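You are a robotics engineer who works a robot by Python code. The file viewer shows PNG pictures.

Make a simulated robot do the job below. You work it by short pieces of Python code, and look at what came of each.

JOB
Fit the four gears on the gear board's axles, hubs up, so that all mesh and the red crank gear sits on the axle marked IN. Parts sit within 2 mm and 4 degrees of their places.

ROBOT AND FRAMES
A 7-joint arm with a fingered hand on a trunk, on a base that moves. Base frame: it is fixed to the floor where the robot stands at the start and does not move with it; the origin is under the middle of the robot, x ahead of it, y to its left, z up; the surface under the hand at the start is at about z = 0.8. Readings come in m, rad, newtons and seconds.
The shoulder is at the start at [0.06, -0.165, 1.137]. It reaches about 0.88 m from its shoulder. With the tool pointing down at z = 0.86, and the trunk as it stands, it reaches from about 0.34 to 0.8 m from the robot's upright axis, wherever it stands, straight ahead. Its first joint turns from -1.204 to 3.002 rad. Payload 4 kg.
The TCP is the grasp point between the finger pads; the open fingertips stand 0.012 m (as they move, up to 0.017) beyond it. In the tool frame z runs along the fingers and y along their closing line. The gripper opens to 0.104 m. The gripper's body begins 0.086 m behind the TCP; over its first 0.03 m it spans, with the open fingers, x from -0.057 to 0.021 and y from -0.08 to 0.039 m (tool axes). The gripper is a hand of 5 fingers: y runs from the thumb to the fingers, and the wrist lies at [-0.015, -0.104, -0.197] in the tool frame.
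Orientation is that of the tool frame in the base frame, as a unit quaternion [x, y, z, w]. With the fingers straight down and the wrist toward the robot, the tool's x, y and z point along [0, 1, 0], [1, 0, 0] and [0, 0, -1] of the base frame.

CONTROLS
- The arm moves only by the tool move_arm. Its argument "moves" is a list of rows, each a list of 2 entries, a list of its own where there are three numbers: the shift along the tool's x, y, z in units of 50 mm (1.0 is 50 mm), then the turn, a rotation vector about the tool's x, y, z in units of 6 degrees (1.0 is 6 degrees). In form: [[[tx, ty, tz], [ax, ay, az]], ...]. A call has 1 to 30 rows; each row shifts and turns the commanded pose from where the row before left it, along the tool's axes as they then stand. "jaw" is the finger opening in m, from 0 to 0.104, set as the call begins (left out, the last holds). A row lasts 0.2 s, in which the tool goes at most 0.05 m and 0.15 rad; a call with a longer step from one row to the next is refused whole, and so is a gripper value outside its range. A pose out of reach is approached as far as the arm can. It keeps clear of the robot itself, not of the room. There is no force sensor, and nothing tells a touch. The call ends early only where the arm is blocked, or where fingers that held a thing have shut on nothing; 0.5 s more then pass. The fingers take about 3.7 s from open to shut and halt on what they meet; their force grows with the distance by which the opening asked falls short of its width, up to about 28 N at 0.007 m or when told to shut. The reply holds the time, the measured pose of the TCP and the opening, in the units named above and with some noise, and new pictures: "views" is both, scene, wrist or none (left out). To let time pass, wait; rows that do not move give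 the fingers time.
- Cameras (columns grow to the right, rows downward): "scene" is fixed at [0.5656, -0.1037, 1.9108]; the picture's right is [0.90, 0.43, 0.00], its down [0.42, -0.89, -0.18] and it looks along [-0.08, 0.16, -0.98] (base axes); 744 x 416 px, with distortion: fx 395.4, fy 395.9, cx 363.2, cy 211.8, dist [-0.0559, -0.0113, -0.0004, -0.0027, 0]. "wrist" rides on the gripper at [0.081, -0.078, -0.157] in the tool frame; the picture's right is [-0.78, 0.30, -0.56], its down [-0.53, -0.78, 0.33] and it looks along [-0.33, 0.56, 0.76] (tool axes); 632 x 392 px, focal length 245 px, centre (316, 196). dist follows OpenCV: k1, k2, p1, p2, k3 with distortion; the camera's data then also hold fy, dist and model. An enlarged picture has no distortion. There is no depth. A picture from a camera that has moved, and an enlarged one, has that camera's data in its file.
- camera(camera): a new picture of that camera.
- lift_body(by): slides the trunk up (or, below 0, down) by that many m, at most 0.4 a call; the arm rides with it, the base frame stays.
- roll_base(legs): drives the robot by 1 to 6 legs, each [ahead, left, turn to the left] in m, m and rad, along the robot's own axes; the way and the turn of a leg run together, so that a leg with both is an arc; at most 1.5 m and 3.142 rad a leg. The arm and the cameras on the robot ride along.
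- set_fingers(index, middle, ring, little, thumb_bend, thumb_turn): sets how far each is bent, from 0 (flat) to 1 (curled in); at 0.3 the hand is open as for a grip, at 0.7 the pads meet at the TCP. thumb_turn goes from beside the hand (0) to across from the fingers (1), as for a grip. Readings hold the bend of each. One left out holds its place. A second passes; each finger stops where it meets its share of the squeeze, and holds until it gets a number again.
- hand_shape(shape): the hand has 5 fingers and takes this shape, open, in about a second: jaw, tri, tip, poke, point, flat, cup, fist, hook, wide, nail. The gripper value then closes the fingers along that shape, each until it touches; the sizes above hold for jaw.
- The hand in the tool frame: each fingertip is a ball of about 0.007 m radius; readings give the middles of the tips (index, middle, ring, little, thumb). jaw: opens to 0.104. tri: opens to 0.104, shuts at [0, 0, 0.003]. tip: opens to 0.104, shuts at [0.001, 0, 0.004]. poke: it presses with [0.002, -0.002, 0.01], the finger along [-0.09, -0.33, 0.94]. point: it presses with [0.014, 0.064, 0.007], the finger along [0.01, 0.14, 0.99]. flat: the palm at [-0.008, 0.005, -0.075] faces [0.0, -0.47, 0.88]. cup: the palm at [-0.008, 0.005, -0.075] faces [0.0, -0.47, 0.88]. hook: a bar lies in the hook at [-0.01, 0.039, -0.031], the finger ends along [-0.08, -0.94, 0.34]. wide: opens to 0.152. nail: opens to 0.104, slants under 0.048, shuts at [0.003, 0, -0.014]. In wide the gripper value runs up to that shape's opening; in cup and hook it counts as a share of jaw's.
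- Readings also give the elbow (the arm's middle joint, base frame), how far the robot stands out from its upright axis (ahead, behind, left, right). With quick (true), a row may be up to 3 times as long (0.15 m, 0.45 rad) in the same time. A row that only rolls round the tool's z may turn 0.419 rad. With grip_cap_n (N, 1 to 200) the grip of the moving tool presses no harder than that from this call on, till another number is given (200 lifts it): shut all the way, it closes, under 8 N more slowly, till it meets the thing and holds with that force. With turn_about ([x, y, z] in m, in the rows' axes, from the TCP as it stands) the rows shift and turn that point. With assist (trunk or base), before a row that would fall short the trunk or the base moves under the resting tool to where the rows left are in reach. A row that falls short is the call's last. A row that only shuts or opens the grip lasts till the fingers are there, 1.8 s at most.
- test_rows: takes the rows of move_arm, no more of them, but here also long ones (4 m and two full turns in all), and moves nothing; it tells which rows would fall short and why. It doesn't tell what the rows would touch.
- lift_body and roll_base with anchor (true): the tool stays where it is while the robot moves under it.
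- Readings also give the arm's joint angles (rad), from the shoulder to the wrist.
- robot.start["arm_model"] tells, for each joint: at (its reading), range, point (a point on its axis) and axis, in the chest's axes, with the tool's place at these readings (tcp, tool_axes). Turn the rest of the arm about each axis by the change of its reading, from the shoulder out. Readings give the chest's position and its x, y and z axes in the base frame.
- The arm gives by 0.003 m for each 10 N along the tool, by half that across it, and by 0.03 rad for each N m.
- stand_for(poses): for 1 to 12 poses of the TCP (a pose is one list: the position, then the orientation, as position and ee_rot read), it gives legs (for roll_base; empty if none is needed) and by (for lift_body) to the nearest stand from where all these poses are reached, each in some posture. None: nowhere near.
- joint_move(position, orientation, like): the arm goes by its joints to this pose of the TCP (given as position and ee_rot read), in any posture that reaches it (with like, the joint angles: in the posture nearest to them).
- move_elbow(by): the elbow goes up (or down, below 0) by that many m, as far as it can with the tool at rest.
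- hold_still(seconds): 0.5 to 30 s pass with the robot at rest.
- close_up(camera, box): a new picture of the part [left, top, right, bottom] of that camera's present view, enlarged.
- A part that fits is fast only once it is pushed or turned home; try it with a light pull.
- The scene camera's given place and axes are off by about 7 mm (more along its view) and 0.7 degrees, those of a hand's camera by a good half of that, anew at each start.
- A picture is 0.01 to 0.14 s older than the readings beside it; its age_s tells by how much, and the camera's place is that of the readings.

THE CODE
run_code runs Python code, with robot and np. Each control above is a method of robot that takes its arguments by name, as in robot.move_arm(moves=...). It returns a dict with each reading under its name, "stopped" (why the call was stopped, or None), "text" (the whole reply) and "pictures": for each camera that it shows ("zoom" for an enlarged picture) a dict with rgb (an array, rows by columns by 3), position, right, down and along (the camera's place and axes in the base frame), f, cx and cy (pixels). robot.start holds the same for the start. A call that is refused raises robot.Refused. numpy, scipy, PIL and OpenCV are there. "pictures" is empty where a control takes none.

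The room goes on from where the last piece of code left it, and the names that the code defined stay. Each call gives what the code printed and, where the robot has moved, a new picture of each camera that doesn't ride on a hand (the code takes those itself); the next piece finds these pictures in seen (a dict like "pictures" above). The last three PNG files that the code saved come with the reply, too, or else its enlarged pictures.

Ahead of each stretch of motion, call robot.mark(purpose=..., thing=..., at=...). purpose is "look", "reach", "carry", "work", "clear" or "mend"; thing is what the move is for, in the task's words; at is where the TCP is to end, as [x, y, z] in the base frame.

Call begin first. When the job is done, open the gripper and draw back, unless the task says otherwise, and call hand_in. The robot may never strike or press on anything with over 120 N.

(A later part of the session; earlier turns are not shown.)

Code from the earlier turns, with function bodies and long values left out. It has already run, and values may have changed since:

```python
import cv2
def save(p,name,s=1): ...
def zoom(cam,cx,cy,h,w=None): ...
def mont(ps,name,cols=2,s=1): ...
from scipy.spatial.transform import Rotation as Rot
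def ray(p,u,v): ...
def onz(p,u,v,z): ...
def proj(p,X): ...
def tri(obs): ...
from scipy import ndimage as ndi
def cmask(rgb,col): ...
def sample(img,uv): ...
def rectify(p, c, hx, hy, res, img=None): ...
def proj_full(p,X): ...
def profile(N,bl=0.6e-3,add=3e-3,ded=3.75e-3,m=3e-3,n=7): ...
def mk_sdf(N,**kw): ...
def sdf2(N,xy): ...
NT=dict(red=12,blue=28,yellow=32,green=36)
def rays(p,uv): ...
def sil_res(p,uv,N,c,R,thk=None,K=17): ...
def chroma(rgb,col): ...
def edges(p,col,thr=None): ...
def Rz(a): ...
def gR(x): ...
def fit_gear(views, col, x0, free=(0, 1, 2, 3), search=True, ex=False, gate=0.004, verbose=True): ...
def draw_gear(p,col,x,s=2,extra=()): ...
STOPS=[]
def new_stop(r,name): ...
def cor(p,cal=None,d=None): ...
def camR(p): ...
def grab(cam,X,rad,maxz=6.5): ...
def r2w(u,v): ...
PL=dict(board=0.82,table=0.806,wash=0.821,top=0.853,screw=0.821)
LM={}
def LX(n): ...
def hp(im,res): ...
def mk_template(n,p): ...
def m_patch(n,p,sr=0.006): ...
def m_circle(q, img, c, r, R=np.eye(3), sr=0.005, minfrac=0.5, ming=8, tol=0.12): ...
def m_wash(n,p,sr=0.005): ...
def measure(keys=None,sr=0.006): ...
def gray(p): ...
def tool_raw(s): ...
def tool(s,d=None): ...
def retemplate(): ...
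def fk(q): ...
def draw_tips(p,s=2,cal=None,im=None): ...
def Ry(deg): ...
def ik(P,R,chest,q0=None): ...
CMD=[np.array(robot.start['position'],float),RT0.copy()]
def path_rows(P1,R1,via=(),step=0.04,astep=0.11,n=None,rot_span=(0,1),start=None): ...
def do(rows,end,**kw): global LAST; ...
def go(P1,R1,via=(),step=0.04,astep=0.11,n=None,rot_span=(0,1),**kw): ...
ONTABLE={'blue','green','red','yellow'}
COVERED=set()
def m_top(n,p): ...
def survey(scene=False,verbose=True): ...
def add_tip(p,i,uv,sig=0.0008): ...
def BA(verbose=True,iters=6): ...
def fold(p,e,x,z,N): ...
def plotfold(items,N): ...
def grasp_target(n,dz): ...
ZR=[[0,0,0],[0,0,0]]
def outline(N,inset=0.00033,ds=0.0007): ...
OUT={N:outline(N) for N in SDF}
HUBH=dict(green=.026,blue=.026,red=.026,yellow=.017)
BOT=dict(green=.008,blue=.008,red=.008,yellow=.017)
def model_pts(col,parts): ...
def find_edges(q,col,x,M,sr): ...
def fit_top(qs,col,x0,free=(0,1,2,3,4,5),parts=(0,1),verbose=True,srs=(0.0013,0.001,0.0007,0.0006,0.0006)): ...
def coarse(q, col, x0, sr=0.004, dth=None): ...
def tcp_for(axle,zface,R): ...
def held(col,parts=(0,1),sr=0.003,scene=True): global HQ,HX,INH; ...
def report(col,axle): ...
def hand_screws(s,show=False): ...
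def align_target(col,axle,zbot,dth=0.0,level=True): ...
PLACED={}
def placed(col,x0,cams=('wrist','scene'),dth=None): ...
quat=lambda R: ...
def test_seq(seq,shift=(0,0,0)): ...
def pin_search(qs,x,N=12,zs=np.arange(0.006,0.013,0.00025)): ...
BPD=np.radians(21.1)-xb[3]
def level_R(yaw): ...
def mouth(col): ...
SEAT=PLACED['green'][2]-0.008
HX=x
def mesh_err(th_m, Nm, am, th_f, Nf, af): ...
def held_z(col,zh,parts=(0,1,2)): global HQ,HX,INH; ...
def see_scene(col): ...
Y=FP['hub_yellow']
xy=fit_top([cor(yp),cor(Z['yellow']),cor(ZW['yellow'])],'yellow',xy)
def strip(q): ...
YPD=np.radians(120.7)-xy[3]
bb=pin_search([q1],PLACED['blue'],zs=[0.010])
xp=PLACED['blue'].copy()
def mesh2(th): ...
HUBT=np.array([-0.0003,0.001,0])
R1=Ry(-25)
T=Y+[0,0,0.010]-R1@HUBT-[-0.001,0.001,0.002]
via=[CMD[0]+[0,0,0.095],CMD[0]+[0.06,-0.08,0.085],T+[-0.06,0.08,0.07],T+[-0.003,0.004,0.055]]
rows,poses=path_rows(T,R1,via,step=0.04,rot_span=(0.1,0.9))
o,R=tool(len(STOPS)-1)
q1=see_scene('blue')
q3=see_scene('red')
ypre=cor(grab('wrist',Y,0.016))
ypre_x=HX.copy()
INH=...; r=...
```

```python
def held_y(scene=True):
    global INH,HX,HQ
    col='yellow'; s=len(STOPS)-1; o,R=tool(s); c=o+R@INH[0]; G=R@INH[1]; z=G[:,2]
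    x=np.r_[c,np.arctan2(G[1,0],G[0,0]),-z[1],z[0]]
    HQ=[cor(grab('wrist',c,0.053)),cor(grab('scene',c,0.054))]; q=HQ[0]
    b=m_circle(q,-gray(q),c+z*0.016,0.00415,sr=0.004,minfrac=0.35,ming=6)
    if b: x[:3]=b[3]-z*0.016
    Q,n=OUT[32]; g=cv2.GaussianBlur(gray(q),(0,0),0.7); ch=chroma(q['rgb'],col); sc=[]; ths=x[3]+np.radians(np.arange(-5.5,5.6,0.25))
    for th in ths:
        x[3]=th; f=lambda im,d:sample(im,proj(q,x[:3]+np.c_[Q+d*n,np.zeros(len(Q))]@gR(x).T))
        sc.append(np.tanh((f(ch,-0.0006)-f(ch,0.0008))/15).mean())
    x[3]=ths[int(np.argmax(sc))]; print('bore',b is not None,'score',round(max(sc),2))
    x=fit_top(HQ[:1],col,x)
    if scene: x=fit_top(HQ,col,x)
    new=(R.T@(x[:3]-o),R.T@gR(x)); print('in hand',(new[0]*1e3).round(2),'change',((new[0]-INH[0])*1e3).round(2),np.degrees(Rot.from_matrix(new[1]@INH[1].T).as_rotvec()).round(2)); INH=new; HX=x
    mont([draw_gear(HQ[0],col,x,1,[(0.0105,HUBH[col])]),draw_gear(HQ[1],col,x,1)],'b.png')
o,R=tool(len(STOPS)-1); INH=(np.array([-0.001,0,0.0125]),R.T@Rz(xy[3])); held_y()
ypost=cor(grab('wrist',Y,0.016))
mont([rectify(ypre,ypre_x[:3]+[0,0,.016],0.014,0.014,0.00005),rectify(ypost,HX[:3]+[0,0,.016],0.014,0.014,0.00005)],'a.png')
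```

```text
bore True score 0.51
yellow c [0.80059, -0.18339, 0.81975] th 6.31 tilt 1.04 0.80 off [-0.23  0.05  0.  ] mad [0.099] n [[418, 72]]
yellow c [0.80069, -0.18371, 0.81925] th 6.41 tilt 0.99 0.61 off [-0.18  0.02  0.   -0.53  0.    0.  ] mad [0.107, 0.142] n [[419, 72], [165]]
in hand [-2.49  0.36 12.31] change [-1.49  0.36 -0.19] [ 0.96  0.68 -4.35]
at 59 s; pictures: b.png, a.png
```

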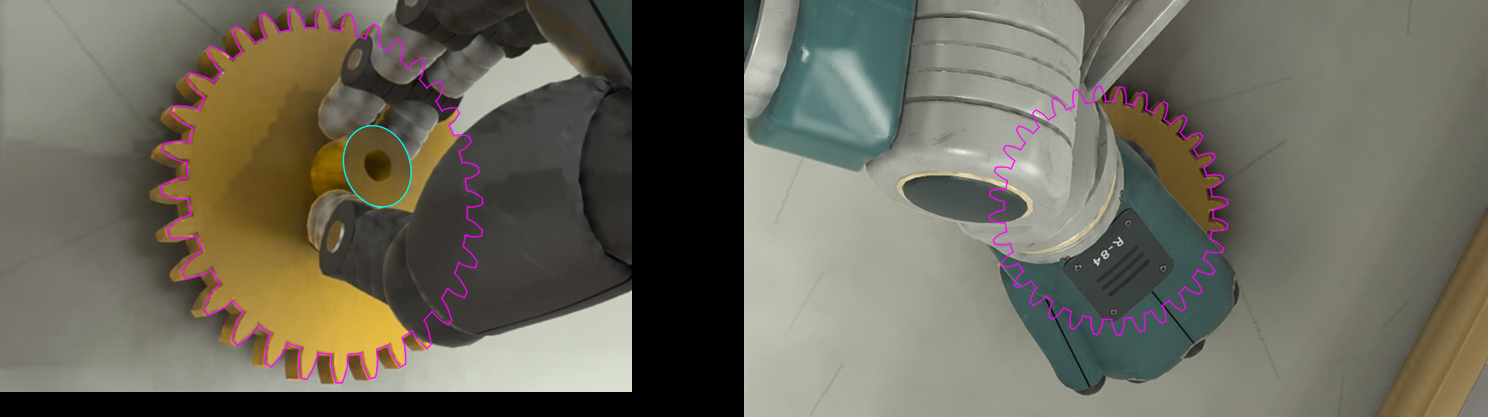

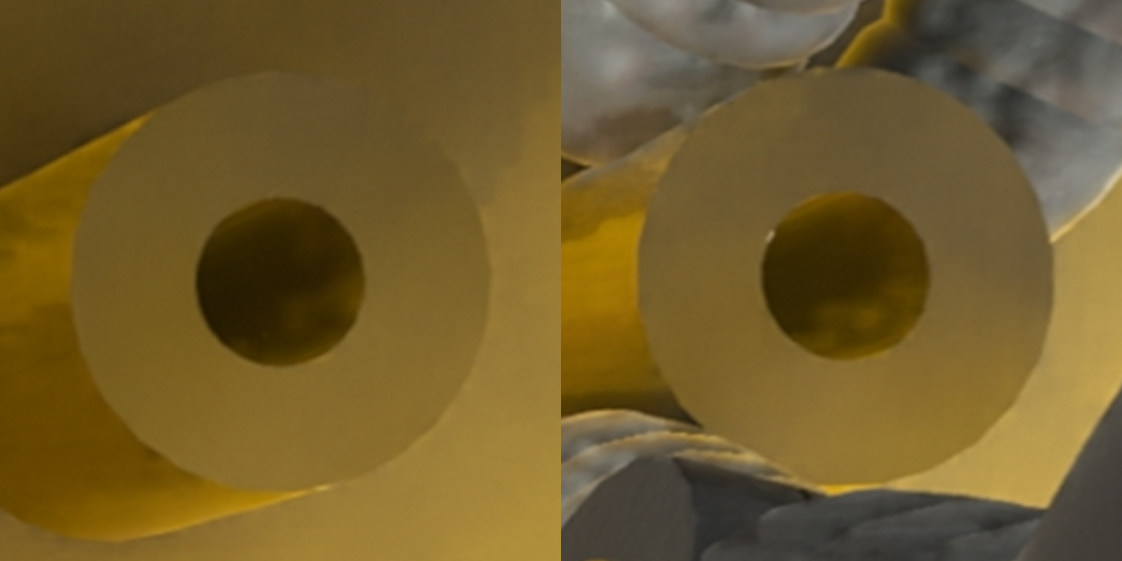

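```python
def facets(q,x,r0=0.0105):
    c=x[:3]+gR(x)[:,2]*0.016; Rt=Rot.from_rotvec([x[4],x[5],0]).as_matrix()
    b=m_circle(q,-gray(q),c,0.00415,R=Rt,sr=0.001,minfrac=0.3,ming=6); c=b[3]
    t=np.radians(np.arange(0,360,1.0)); U=np.stack([np.cos(t),np.sin(t),0*t],1)@Rt.T; s=np.linspace(-0.0005,0.0005,51)
    uv=proj(q,(c+(r0+s)[None,:,None]*U[:,None,:]).reshape(-1,3)); im=np.asarray(q['rgb']).astype(np.float32)
    v=np.stack([sample(im[...,k],uv) for k in range(3)],1).reshape(360,51,3); v=ndi.gaussian_filter(v,(1,3,0),mode='nearest')
    d=v[:,-8]-v[:,8]; con=np.linalg.norm(d,axis=1); g=np.maximum((np.diff(v,axis=1)*d[:,None,:]).sum(2),0)**3
    rr=(g*(s[1:]+s[:-1])/2).sum(1)/(g.sum(1)+1e-9)*1e3; ok=con>14
    sm=ndi.gaussian_filter1d(rr*ok,8,mode='wrap')/(ndi.gaussian_filter1d(ok*1.0,8,mode='wrap')+1e-6); e=np.clip(rr-sm,-.12,.12)*ok
    F={n:(e*np.exp(1j*n*t)).sum()/ok.sum()*2 for n in range(12,49)}; top=sorted(F,key=lambda n:-abs(F[n]))[:3]
    return [(n,round(abs(F[n]),3),round(np.degrees(np.angle(F[n]))/n,2)) for n in top],F
for r0 in(0.0105,0.00415):
    print(facets(ypre,ypre_x,r0)[0]); print(facets(ypost,HX,r0)[0])
```

```text
[(24, np.float64(0.03), np.float64(3.91)), (26, np.float64(0.013), np.float64(-4.81)), (13, np.float64(0.01), np.float64(9.17))]
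[(20, np.float64(0.022), np.float64(4.6)), (17, np.float64(0.02), np.float64(-3.93)), (21, np.float64(0.018), np.float64(-4.51))]
[(24, np.float64(0.012), np.float64(2.59)), (13, np.float64(0.005), np.float64(-8.54)), (16, np.float64(0.004), np.float64(-5.15))]
[(24, np.float64(0.013), np.float64(-7.05)), (17, np.float64(0.009), np.float64(-9.55)), (13, np.float64(0.008), np.float64(-6.66))]
at 59 s; pictures: none, as the robot has not moved
```

```python
THY=xy[3]+np.radians(55.2); yaw_now=np.degrees(np.arctan2(R[1,1],R[0,1]))
R1=level_R(yaw_now+np.degrees(THY-HX[3])+0.25); T=tcp_for('a3',PL['top']+0.018+0.007,R1)-[-0.0008,0.0018,0.0]
via=[CMD[0]+[0,0,0.05],CMD[0]+[-0.07,0.065,0.08],T+[0.06,-0.055,0.03],T+[0,0,0.025]]
rows,poses=path_rows(T,R1,via,step=0.036,rot_span=(0.05,0.93)); print(robot.test_rows(moves=rows)['text'])
robot.mark(purpose='carry',thing='yellow gear',at=[float(T[0]),float(T[1]),0.845])
r=do(rows,poses[-1]); print(r['fingertips'])
w=new_stop(r,'yellow over a3'); save(w,'a.png',2); survey(verbose=False); held_y(); report('yellow','a3'); print(mesh2(HX[3]))
```

```text
every row is in reach
fingertips at the last pose, as now bent (base frame): [[0.513, 0.104, 0.878], [0.522, 0.09, 0.878], [0.509, 0.066, 0.943], [0.513, 0.055, 0.949], [0.493, 0.085, 0.879]]
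t 63.0 rows 15 stopped None pos [0.5072, 0.092, 0.8821] err mm [-1.   2.8  0.9] rot err deg [0.28 0.01 0.1 ] open 0.0128 q [1.422, 1.14, -1.63, 2.347, -2.283, 1.031, -2.206]
[[0.0088, 0.0114, 0.0045], [-0.0088, 0.0127, 0.0043], [-0.0251, -0.0036, -0.065], [-0.0365, -0.0042, -0.0706], [-0.0001, -0.0149, 0.0026]]
['w:IN', 'w:OUT', 'w:GEAR', 'w:TRAIN', 'w:N22', 'w:spot', 'w:s4', 'w:s8', 'w:s14', 'w:s17']
tool [0.5073 0.093  0.8819] reading [0.5072 0.092  0.8821] cam in tool [ 0.082  -0.078  -0.1565] tool rot vs cmd [ 0.45 -0.16  0.03]
bore True score 0.61
yellow c [0.50842, 0.09089, 0.87056] th 56.93 tilt 0.54 -0.27 off [-0.22  0.05  0.  ] mad [0.094] n [[417, 72]]
yellow c [0.50868, 0.09077, 0.87005] th 56.91 tilt 0.60 -0.00 off [-0.16  0.03  0.    0.32  0.    0.  ] mad [0.098, 0.16] n [[427, 72], [266]]
in hand [-2.5  -0.02 11.87] change [-0.   -0.38 -0.43] [0.09 0.19 0.63]
bore mouth off axle mm [-0.39  2.11] above tip 8.1, above washer 39.2
(np.float64(0.6665526688326651), np.float64(-0.5720153790463627))
at 63 s; pictures: scene, a.png, b.png
```

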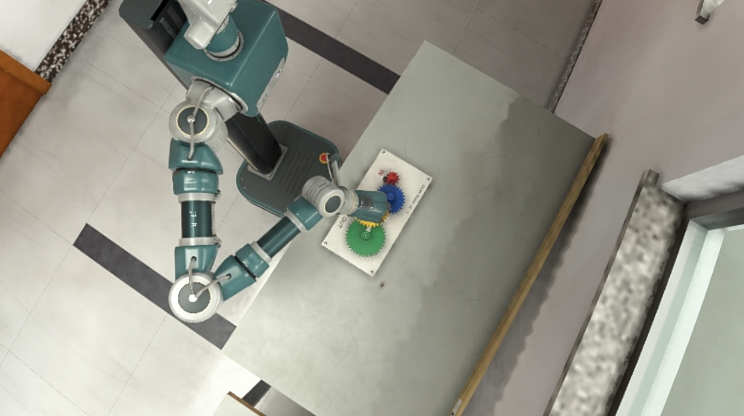

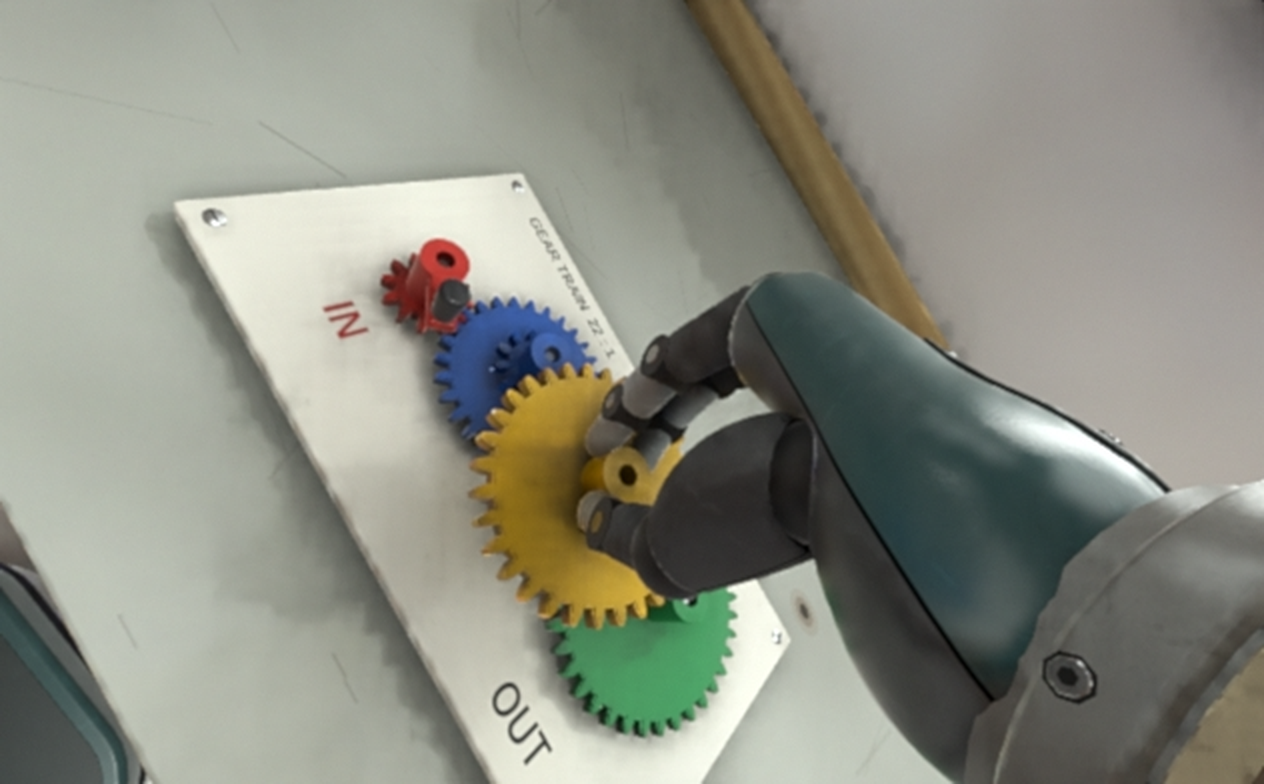

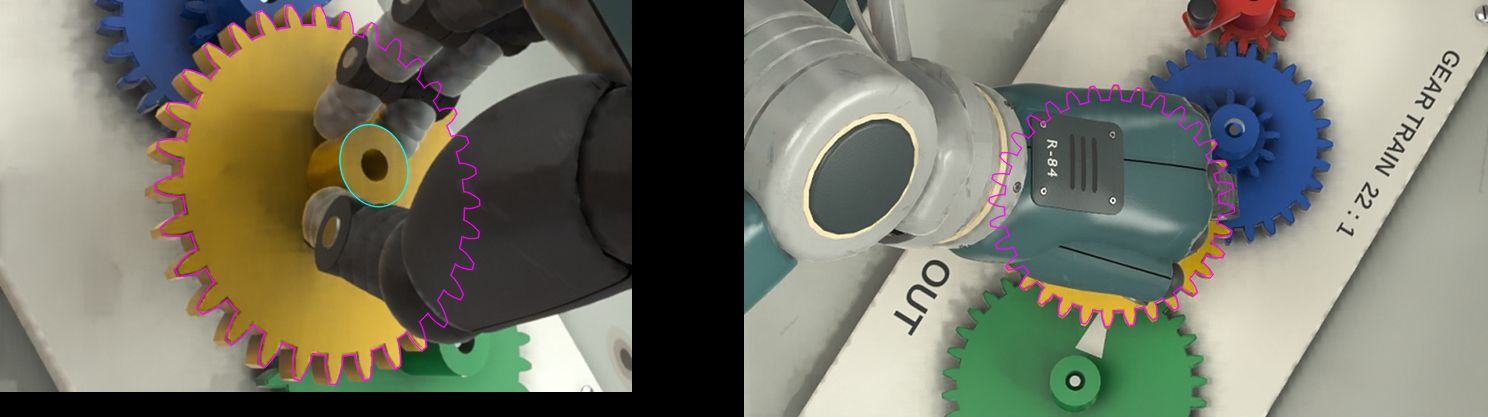

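```python
COVERED.add('a3')
T,R1=align_target('yellow','a3',PL['top']+0.0015,dth=np.radians(0.6))
r=go(T,R1,n=2)
new_stop(r,'yellow at tip'); survey(verbose=False); held_y(); report('yellow','a3'); print(mesh2(HX[3]))
e=mouth('yellow')[:2]-LM['a3']['xy']
if np.linalg.norm(e)<0.0017 and np.degrees(np.hypot(HX[4],HX[5]))<1.2:
    T=CMD[0]+np.r_[-e*0.7,PL['top']-(0.017 if np.linalg.norm(e)<0.0009 else 0.008)-mouth('yellow')[2]]
    r=go(T,CMD[1],[[T[0],T[1],CMD[0][2]-0.0003]],step=0.006)
    new_stop(r,'yellow started'); survey(verbose=False); held_y(); report('yellow','a3'); print(mesh2(HX[3]))
print(r['fingertips'])
```

```text
t 63.7 rows 2 stopped None pos [0.507, 0.0898, 0.8752] err mm [-1.6  2.4  0.6] rot err deg [ 0.11  0.09 -0.1 ] open 0.0128 q [1.414, 1.14, -1.639, 2.34, -2.29, 1.03, -2.22]
['w:IN', 'w:OUT', 'w:GEAR', 'w:TRAIN', 'w:N22', 'w:spot', 'w:s8', 'w:s14', 'w:s17']
tool [0.508  0.0899 0.8765] reading [0.507  0.0898 0.8752] cam in tool [ 0.081  -0.0777 -0.1584] tool rot vs cmd [ 0.28  0.01 -0.14]
bore True score 0.62
yellow c [0.50928, 0.08761, 0.86493] th 57.50 tilt -0.09 -0.51 off [-0.24  0.04  0.  ] mad [0.073] n [[396, 72]]
yellow c [0.50941, 0.08747, 0.8645] th 57.37 tilt -0.12 0.08 off [-0.17  0.01  0.    0.35  0.    0.  ] mad [0.099, 0.147] n [[428, 72], [259]]
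in hand [-2.59  0.02 12.05] change [-0.09  0.05  0.17] [-0.11  0.01 -0.03]
bore mouth off axle mm [ 0.33 -1.42] above tip 2.6, above washer 33.6
(np.float64(0.2008755293603226), np.float64(-1.040733084286062))
t 64.6 rows 3 stopped None pos [0.5071, 0.091, 0.8651] err mm [-1.3  2.7  1.1] rot err deg [ 0.11  0.09 -0.1 ] open 0.0128 q [1.388, 1.133, -1.649, 2.332, -2.328, 1.016, -2.208]
['w:IN', 'w:OUT', 'w:GEAR', 'w:TRAIN', 'w:N22', 'w:spot', 'w:s8', 'w:s14', 'w:s17']
tool [0.508  0.0908 0.8652] reading [0.5071 0.091  0.8651] cam in tool [ 0.0801 -0.078  -0.1575] tool rot vs cmd [ 0.21  0.05 -0.11]
bore True score 0.61
yellow c [0.50924, 0.08862, 0.85361] th 57.47 tilt 0.22 -0.01 off [-0.22  0.03  0.  ] mad [0.072] n [[414, 72]]
yellow c [0.50945, 0.08848, 0.85318] th 57.38 tilt 0.17 0.19 off [-0.17  0.01  0.    0.33  0.    0.  ] mad [0.085, 0.153] n [[423, 72], [260]]
in hand [-2.53  0.07 12.1 ] change [0.06 0.05 0.05] [-0.1   0.35  0.03]
bore mouth off axle mm [ 0.34 -0.3 ] above tip -8.7, above washer 22.3
(np.float64(0.19883855080886859), np.float64(-1.0404371977590223))
[[0.0088, 0.0114, 0.0045], [-0.0088, 0.0127, 0.0043], [-0.0251, -0.0036, -0.065], [-0.0365, -0.0042, -0.0706], [-0.0001, -0.0149, 0.0026]]
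at 65 s; pictures: scene, b.png
```

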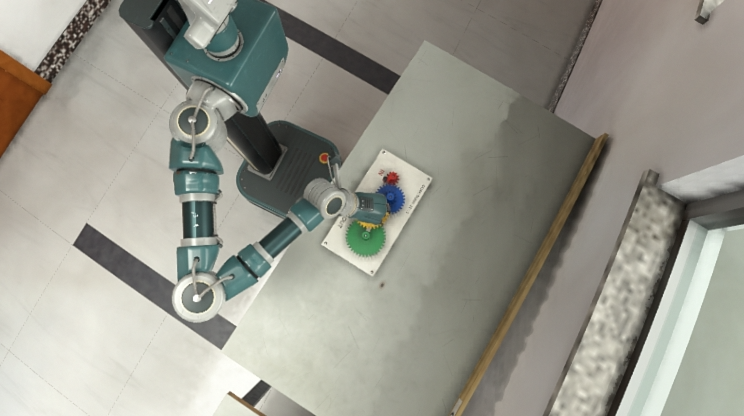

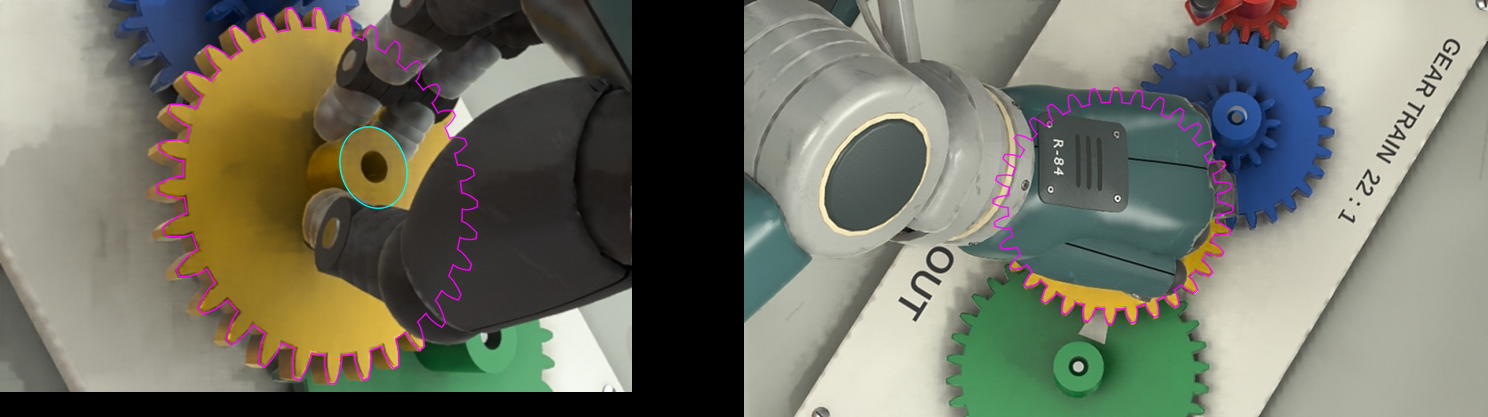

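```python
z0=INH[0][2]
r=go(CMD[0]+[-0.0002,0.0002,0.8372-HX[2]],CMD[1],step=0.006)
new_stop(r,'yellow in teeth'); survey(verbose=False); held_y(); report('yellow','a3'); print(mesh2(HX[3]))
if HX[2]<0.8388 and np.degrees(np.hypot(HX[4],HX[5]))<1.0:
    r=go(CMD[0]+[0,0,0.8315-HX[2]],CMD[1],step=0.004)
    new_stop(r,'yellow down'); survey(verbose=False); held_y(); report('yellow','a3'); print(mesh2(HX[3]))
print(r['fingertips'])
```

```text
t 65.6 rows 4 stopped None pos [0.506, 0.0911, 0.849] err mm [-2.2  2.6  1. ] rot err deg [0.26 0.12 0.06] open 0.0128 q [1.347, 1.127, -1.663, 2.32, -2.386, 0.993, -2.19]
['w:IN', 'w:GEAR', 'w:TRAIN', 'w:N22', 'w:s8', 'w:s14', 'w:s17']
tool [0.5072 0.0908 0.8495] reading [0.506  0.0911 0.849 ] cam in tool [ 0.0815 -0.0772 -0.1572] tool rot vs cmd [ 0.24 -0.   -0.08]
bore True score 0.62
yellow c [0.50848, 0.0888, 0.83834] th 57.71 tilt 0.66 -0.66 off [-0.25  0.04  0.  ] mad [0.073] n [[397, 72]]
yellow c [0.50889, 0.08851, 0.83751] th 57.50 tilt 0.47 -0.25 off [-0.17  0.01  0.    0.36  0.    0.  ] mad [0.096, 0.128] n [[422, 72], [266]]
in hand [-2.62  0.31 12.08] change [-0.09  0.24 -0.02] [-0.46  0.07 -0.09]
bore mouth off axle mm [-0.06 -0.17] above tip -24.4, above washer 6.7
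(np.float64(0.07181701579624278), np.float64(-1.171550742818468))
t 66.4 rows 2 stopped None pos [0.5069, 0.0901, 0.844] err mm [-1.3  1.6  2. ] rot err deg [ 0.17  0.18 -0.1 ] open 0.0123 q [1.335, 1.121, -1.667, 2.313, -2.402, 0.988, -2.185]
['w:IN', 'w:GEAR', 'w:TRAIN', 'w:N22', 'w:s8', 'w:s14', 'w:s17']
tool [0.5072 0.0912 0.8435] reading [0.5069 0.0901 0.844 ] cam in tool [ 0.082  -0.0764 -0.1563] tool rot vs cmd [ 0.24 -0.02 -0.11]
bore True score 0.62
yellow c [0.5087, 0.08894, 0.83222] th 57.65 tilt -0.33 -0.64 off [-0.23  0.05  0.  ] mad [0.078] n [[408, 72]]
yellow c [0.50893, 0.08875, 0.83173] th 57.48 tilt -0.42 -0.30 off [-0.16  0.03  0.    0.32  0.    0.  ] mad [0.094, 0.142] n [[425, 72], [264]]
in hand [-2.79  0.23 11.87] change [-0.17 -0.08 -0.21] [ 0.36 -0.81 -0.03]
bore mouth off axle mm [-0.02 -0.24] above tip -30.2, above washer 0.9
(np.float64(0.08912103034464991), np.float64(-1.1532143577721963))
[[0.0088, 0.0114, 0.0045], [-0.0095, 0.0144, 0.0043], [-0.0251, -0.0036, -0.065], [-0.0365, -0.0042, -0.0706], [0.0003, -0.0143, 0.0039]]
at 66 s; pictures: scene, b.png
```

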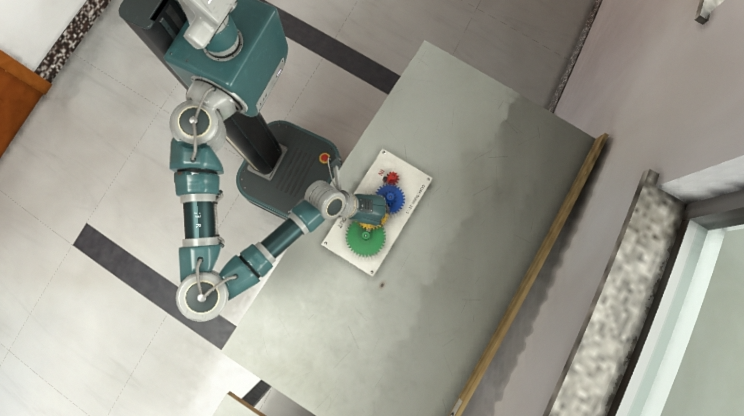

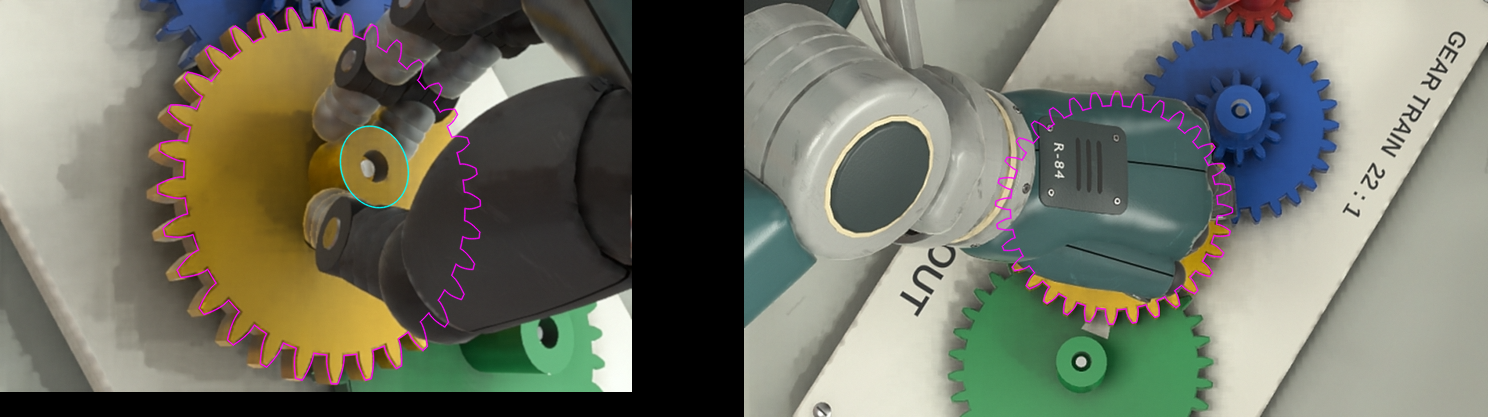

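```python
PLACED['yellow']=HX.copy()
T=np.array([0.54,-0.05,0.97]); R1=Ry(12)
rows,poses=path_rows(T,R1,[CMD[0]+[0,0,0.05],CMD[0]+[0.003,-0.015,0.11]],step=0.035,rot_span=(0.2,1)); print(robot.test_rows(moves=rows)['text'])
robot.mark(purpose='clear',thing='yellow gear',at=T.tolist())
r=do([ZR],CMD,jaw=0.034)
r=do(rows,poses[-1],jaw=0.07)
w=new_stop(r,'clear'); survey(verbose=False)
for col,ax in dict(red='a1',blue='a2',yellow='a3',green='a4').items():
    x=PLACED[col].copy(); x[4:]=0; x[:2]=LM[ax]['xy']; x[2]=0.814+BOT[col]
    qs=[cor(grab(c,x[:3]+[0,0,0.005],max(NT[col]*0.0015+0.006,0.035))) for c in('wrist','scene')]
    x=fit_top(qs,col,x); PLACED[col]=x
    print('   off axle mm',((x[:2]-LM[ax]['xy'])*1e3).round(2),'underside above board mm %.2f'%((x[2]-BOT[col]-PL['board'])*1e3))
print('mesh phase errors deg',np.degrees(mesh_err(PLACED['red'][3],12,'a1',PLACED['blue'][3],28,'a2')),mesh2(PLACED['yellow'][3]))
save(grab('scene',[0.522,0.10,0.83],0.135),'a.png',2); save(grab('wrist',[0.522,0.10,0.83],0.12),'b.png',2); save(grab('wrist',[0.53,0.15,0.83],0.055),'c.png',2)
```

```text
every row is in reach
fingertips at the last pose, as now bent (base frame): [[0.546, -0.037, 0.967], [0.553, -0.054, 0.967], [0.538, -0.073, 1.037], [0.54, -0.085, 1.042], [0.524, -0.051, 0.968]]
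t 68.8 rows 1 stopped None pos [0.5054, 0.0897, 0.8432] err mm [-2.8  1.2  1.2] rot err deg [ 0.17  0.18 -0.1 ] open 0.0261 q [1.333, 1.122, -1.667, 2.311, -2.402, 0.986, -2.185]
t 71.0 rows 9 stopped None pos [0.5371, -0.0459, 0.9703] err mm [-2.9  4.1  0.3] rot err deg [ 0.25 -0.06 -0.23] open 0.0706 q [1.602, 1.424, -1.492, 2.201, -1.873, 1.117, -2.501]
['w:OUT', 'w:GEAR', 'w:TRAIN', 'w:N22', 'w:spot', 'w:s0', 'w:s7', 'w:s8', 'w:s14']
tool [ 0.5381 -0.0462  0.9697] reading [ 0.5371 -0.0459  0.9703] cam in tool [ 0.0801 -0.0782 -0.1572] tool rot vs cmd [ 0.28 -0.18 -0.13]
red c [0.52273, 0.20428, 0.8226] th 76.90 tilt -0.22 -0.15 off [-0.32 -0.04  0.    0.34  0.    0.  ] mad [0.058, 0.075] n [[160, 72], [207, 72]]
   off axle mm [ 0.2 -0.6] underside above board mm 2.30
blue c [0.54053, 0.14726, 0.8219] th 10.94 tilt 0.23 -0.19 off [-0.23 -0.09  0.   -0.04 -0.07  0.  ] mad [0.074, 0.131] n [[415, 72], [426, 72]]
   off axle mm [-0.2  -0.05] underside above board mm 1.60
yellow c [0.50931, 0.08842, 0.83324] th 58.21 tilt -0.20 0.01 off [-0.11  0.07 -0.    0.33 -0.01  0.  ] mad [0.142, 0.091] n [[672, 72], [672, 72]]
   off axle mm [ 0.26 -0.44] underside above board mm 2.94
green c [0.52555, 0.02111, 0.8221] th 8.57 tilt -0.04 -0.37 off [-0.16  0.02  0.   -0.27  0.07  0.  ] mad [0.11, 0.194] n [[543, 72], [348, 72]]
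   off axle mm [ 0.37 -0.23] underside above board mm 1.80
mesh phase errors deg 1.0562748280484957 (np.float64(-0.6326703403919487), np.float64(-1.9007714147850832))
at 71 s; pictures: scene, a.png, b.png, c.png
```

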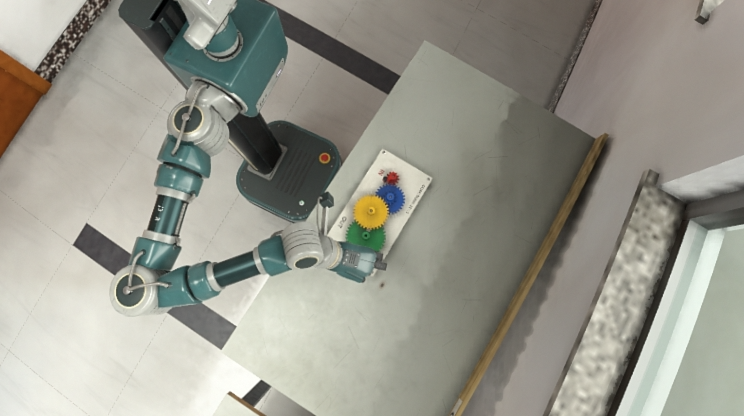

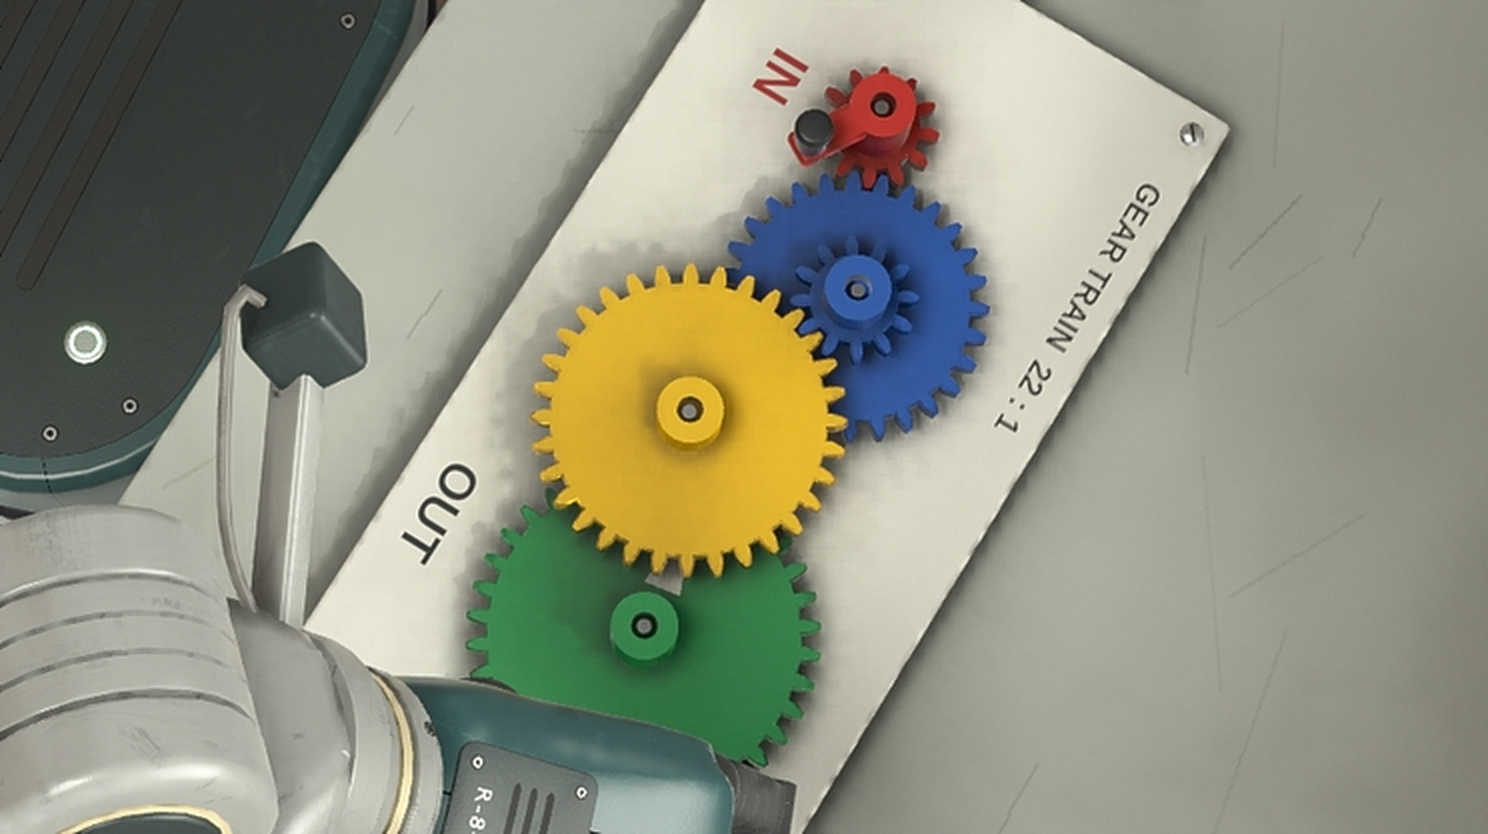

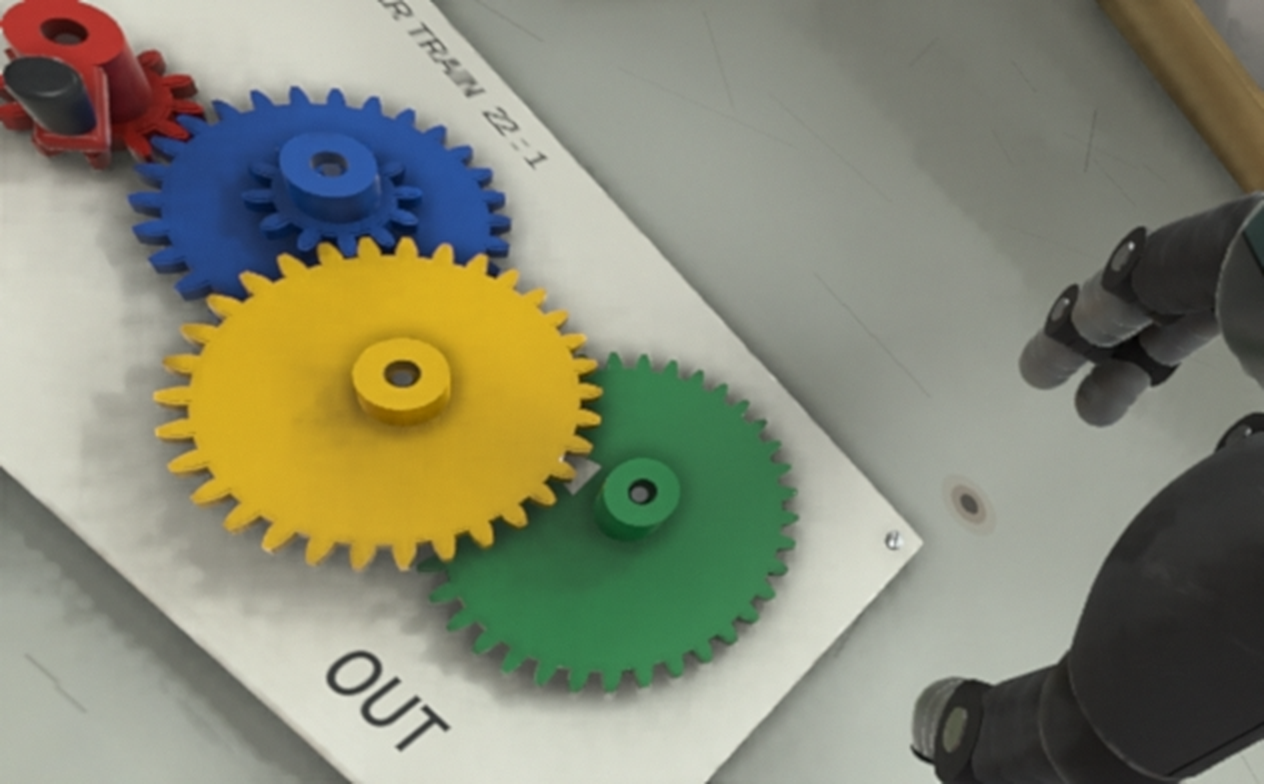

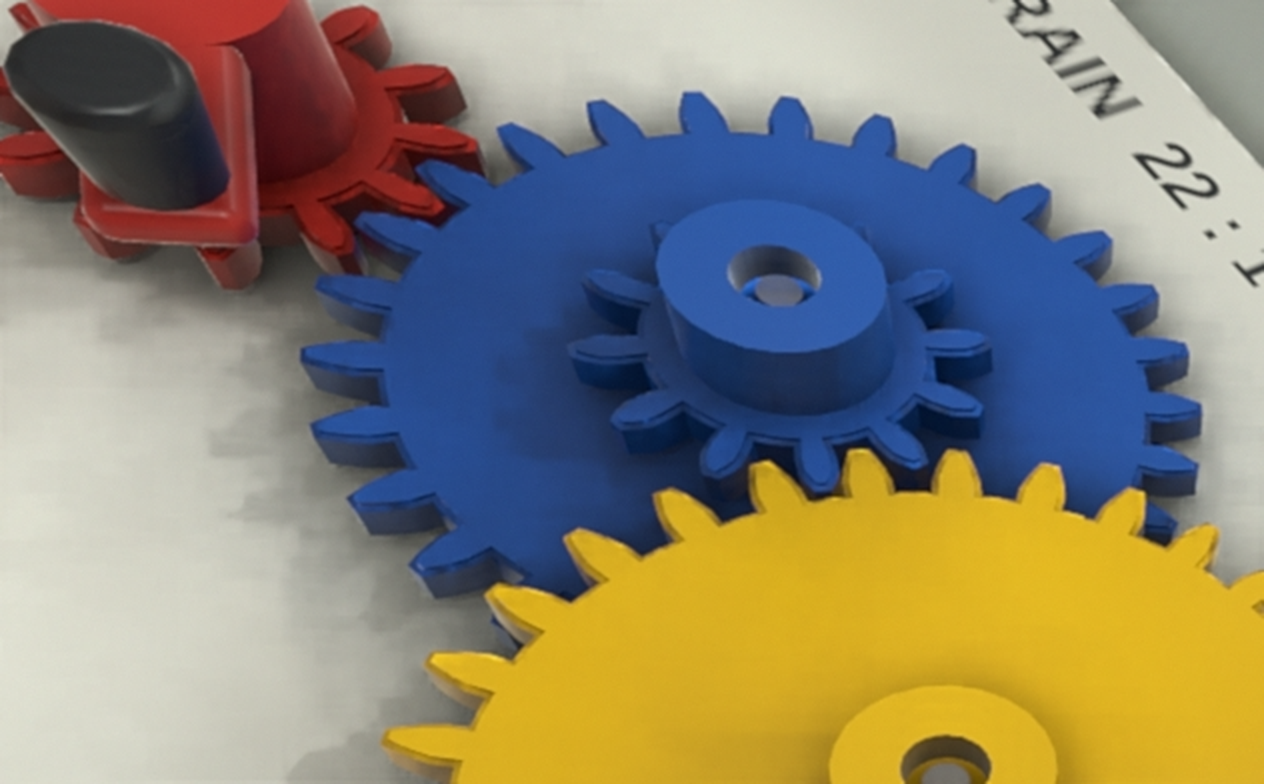

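```python
ims=[]
for col,ax in dict(red='a1',blue='a2',yellow='a3',green='a4').items():
    c=np.r_[LM[ax]['xy'],0.848]; ob=[]
    for cam in('wrist','scene'):
        q=cor(grab(cam,c,0.015)); b=m_circle(q,-chroma(q['rgb'],col),c,0.00415,sr=0.0012,minfrac=0.3,ming=6)
        if b: ob.append((q,*b[0]))
        if cam=='wrist': ims.append(rectify(q,c,0.012,0.012,0.00007))
    if len(ob)==2:
        X,e=tri(ob); print(col,'hub top above board mm %.2f'%((X[2]-PL['board'])*1e3),'above axle tip %.2f'%((X[2]-PL['top'])*1e3),'xy off',((X[:2]-LM[ax]['xy'])*1e3).round(2),e)
mont(ims,'a.png',4)
```

```text
red hub top above board mm 35.45 above axle tip 3.87 xy off [0.27 0.11] [np.float64(0.1), np.float64(0.1)]
blue hub top above board mm 35.49 above axle tip 3.90 xy off [-0.22 -0.04] [np.float64(0.1), np.float64(0.1)]
yellow hub top above board mm 35.47 above axle tip 3.89 xy off [0.21 0.12] [np.float64(0.0), np.float64(0.0)]
green hub top above board mm 36.01 above axle tip 4.43 xy off [ 0.15 -0.05] [np.float64(0.1), np.float64(0.1)]
at 71 s; pictures: a.png
```

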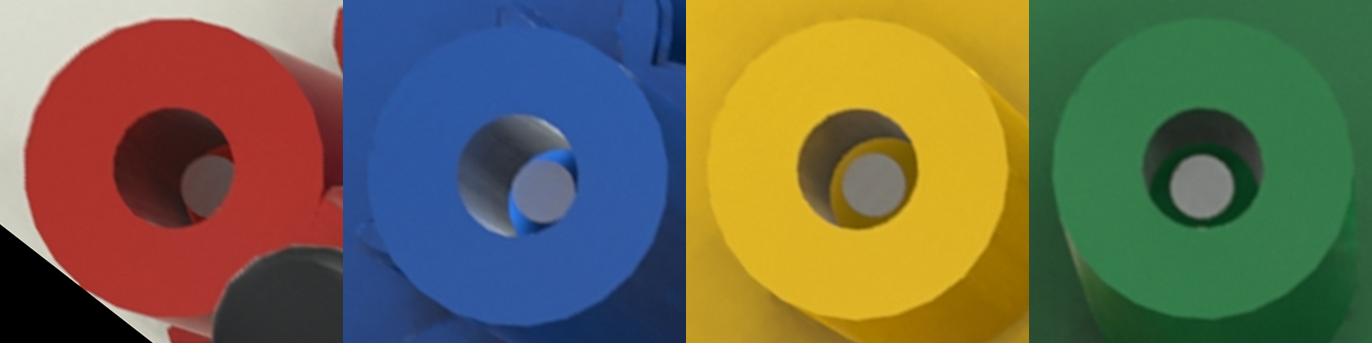

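Request:
hand_in()

```text
Handed in.
```

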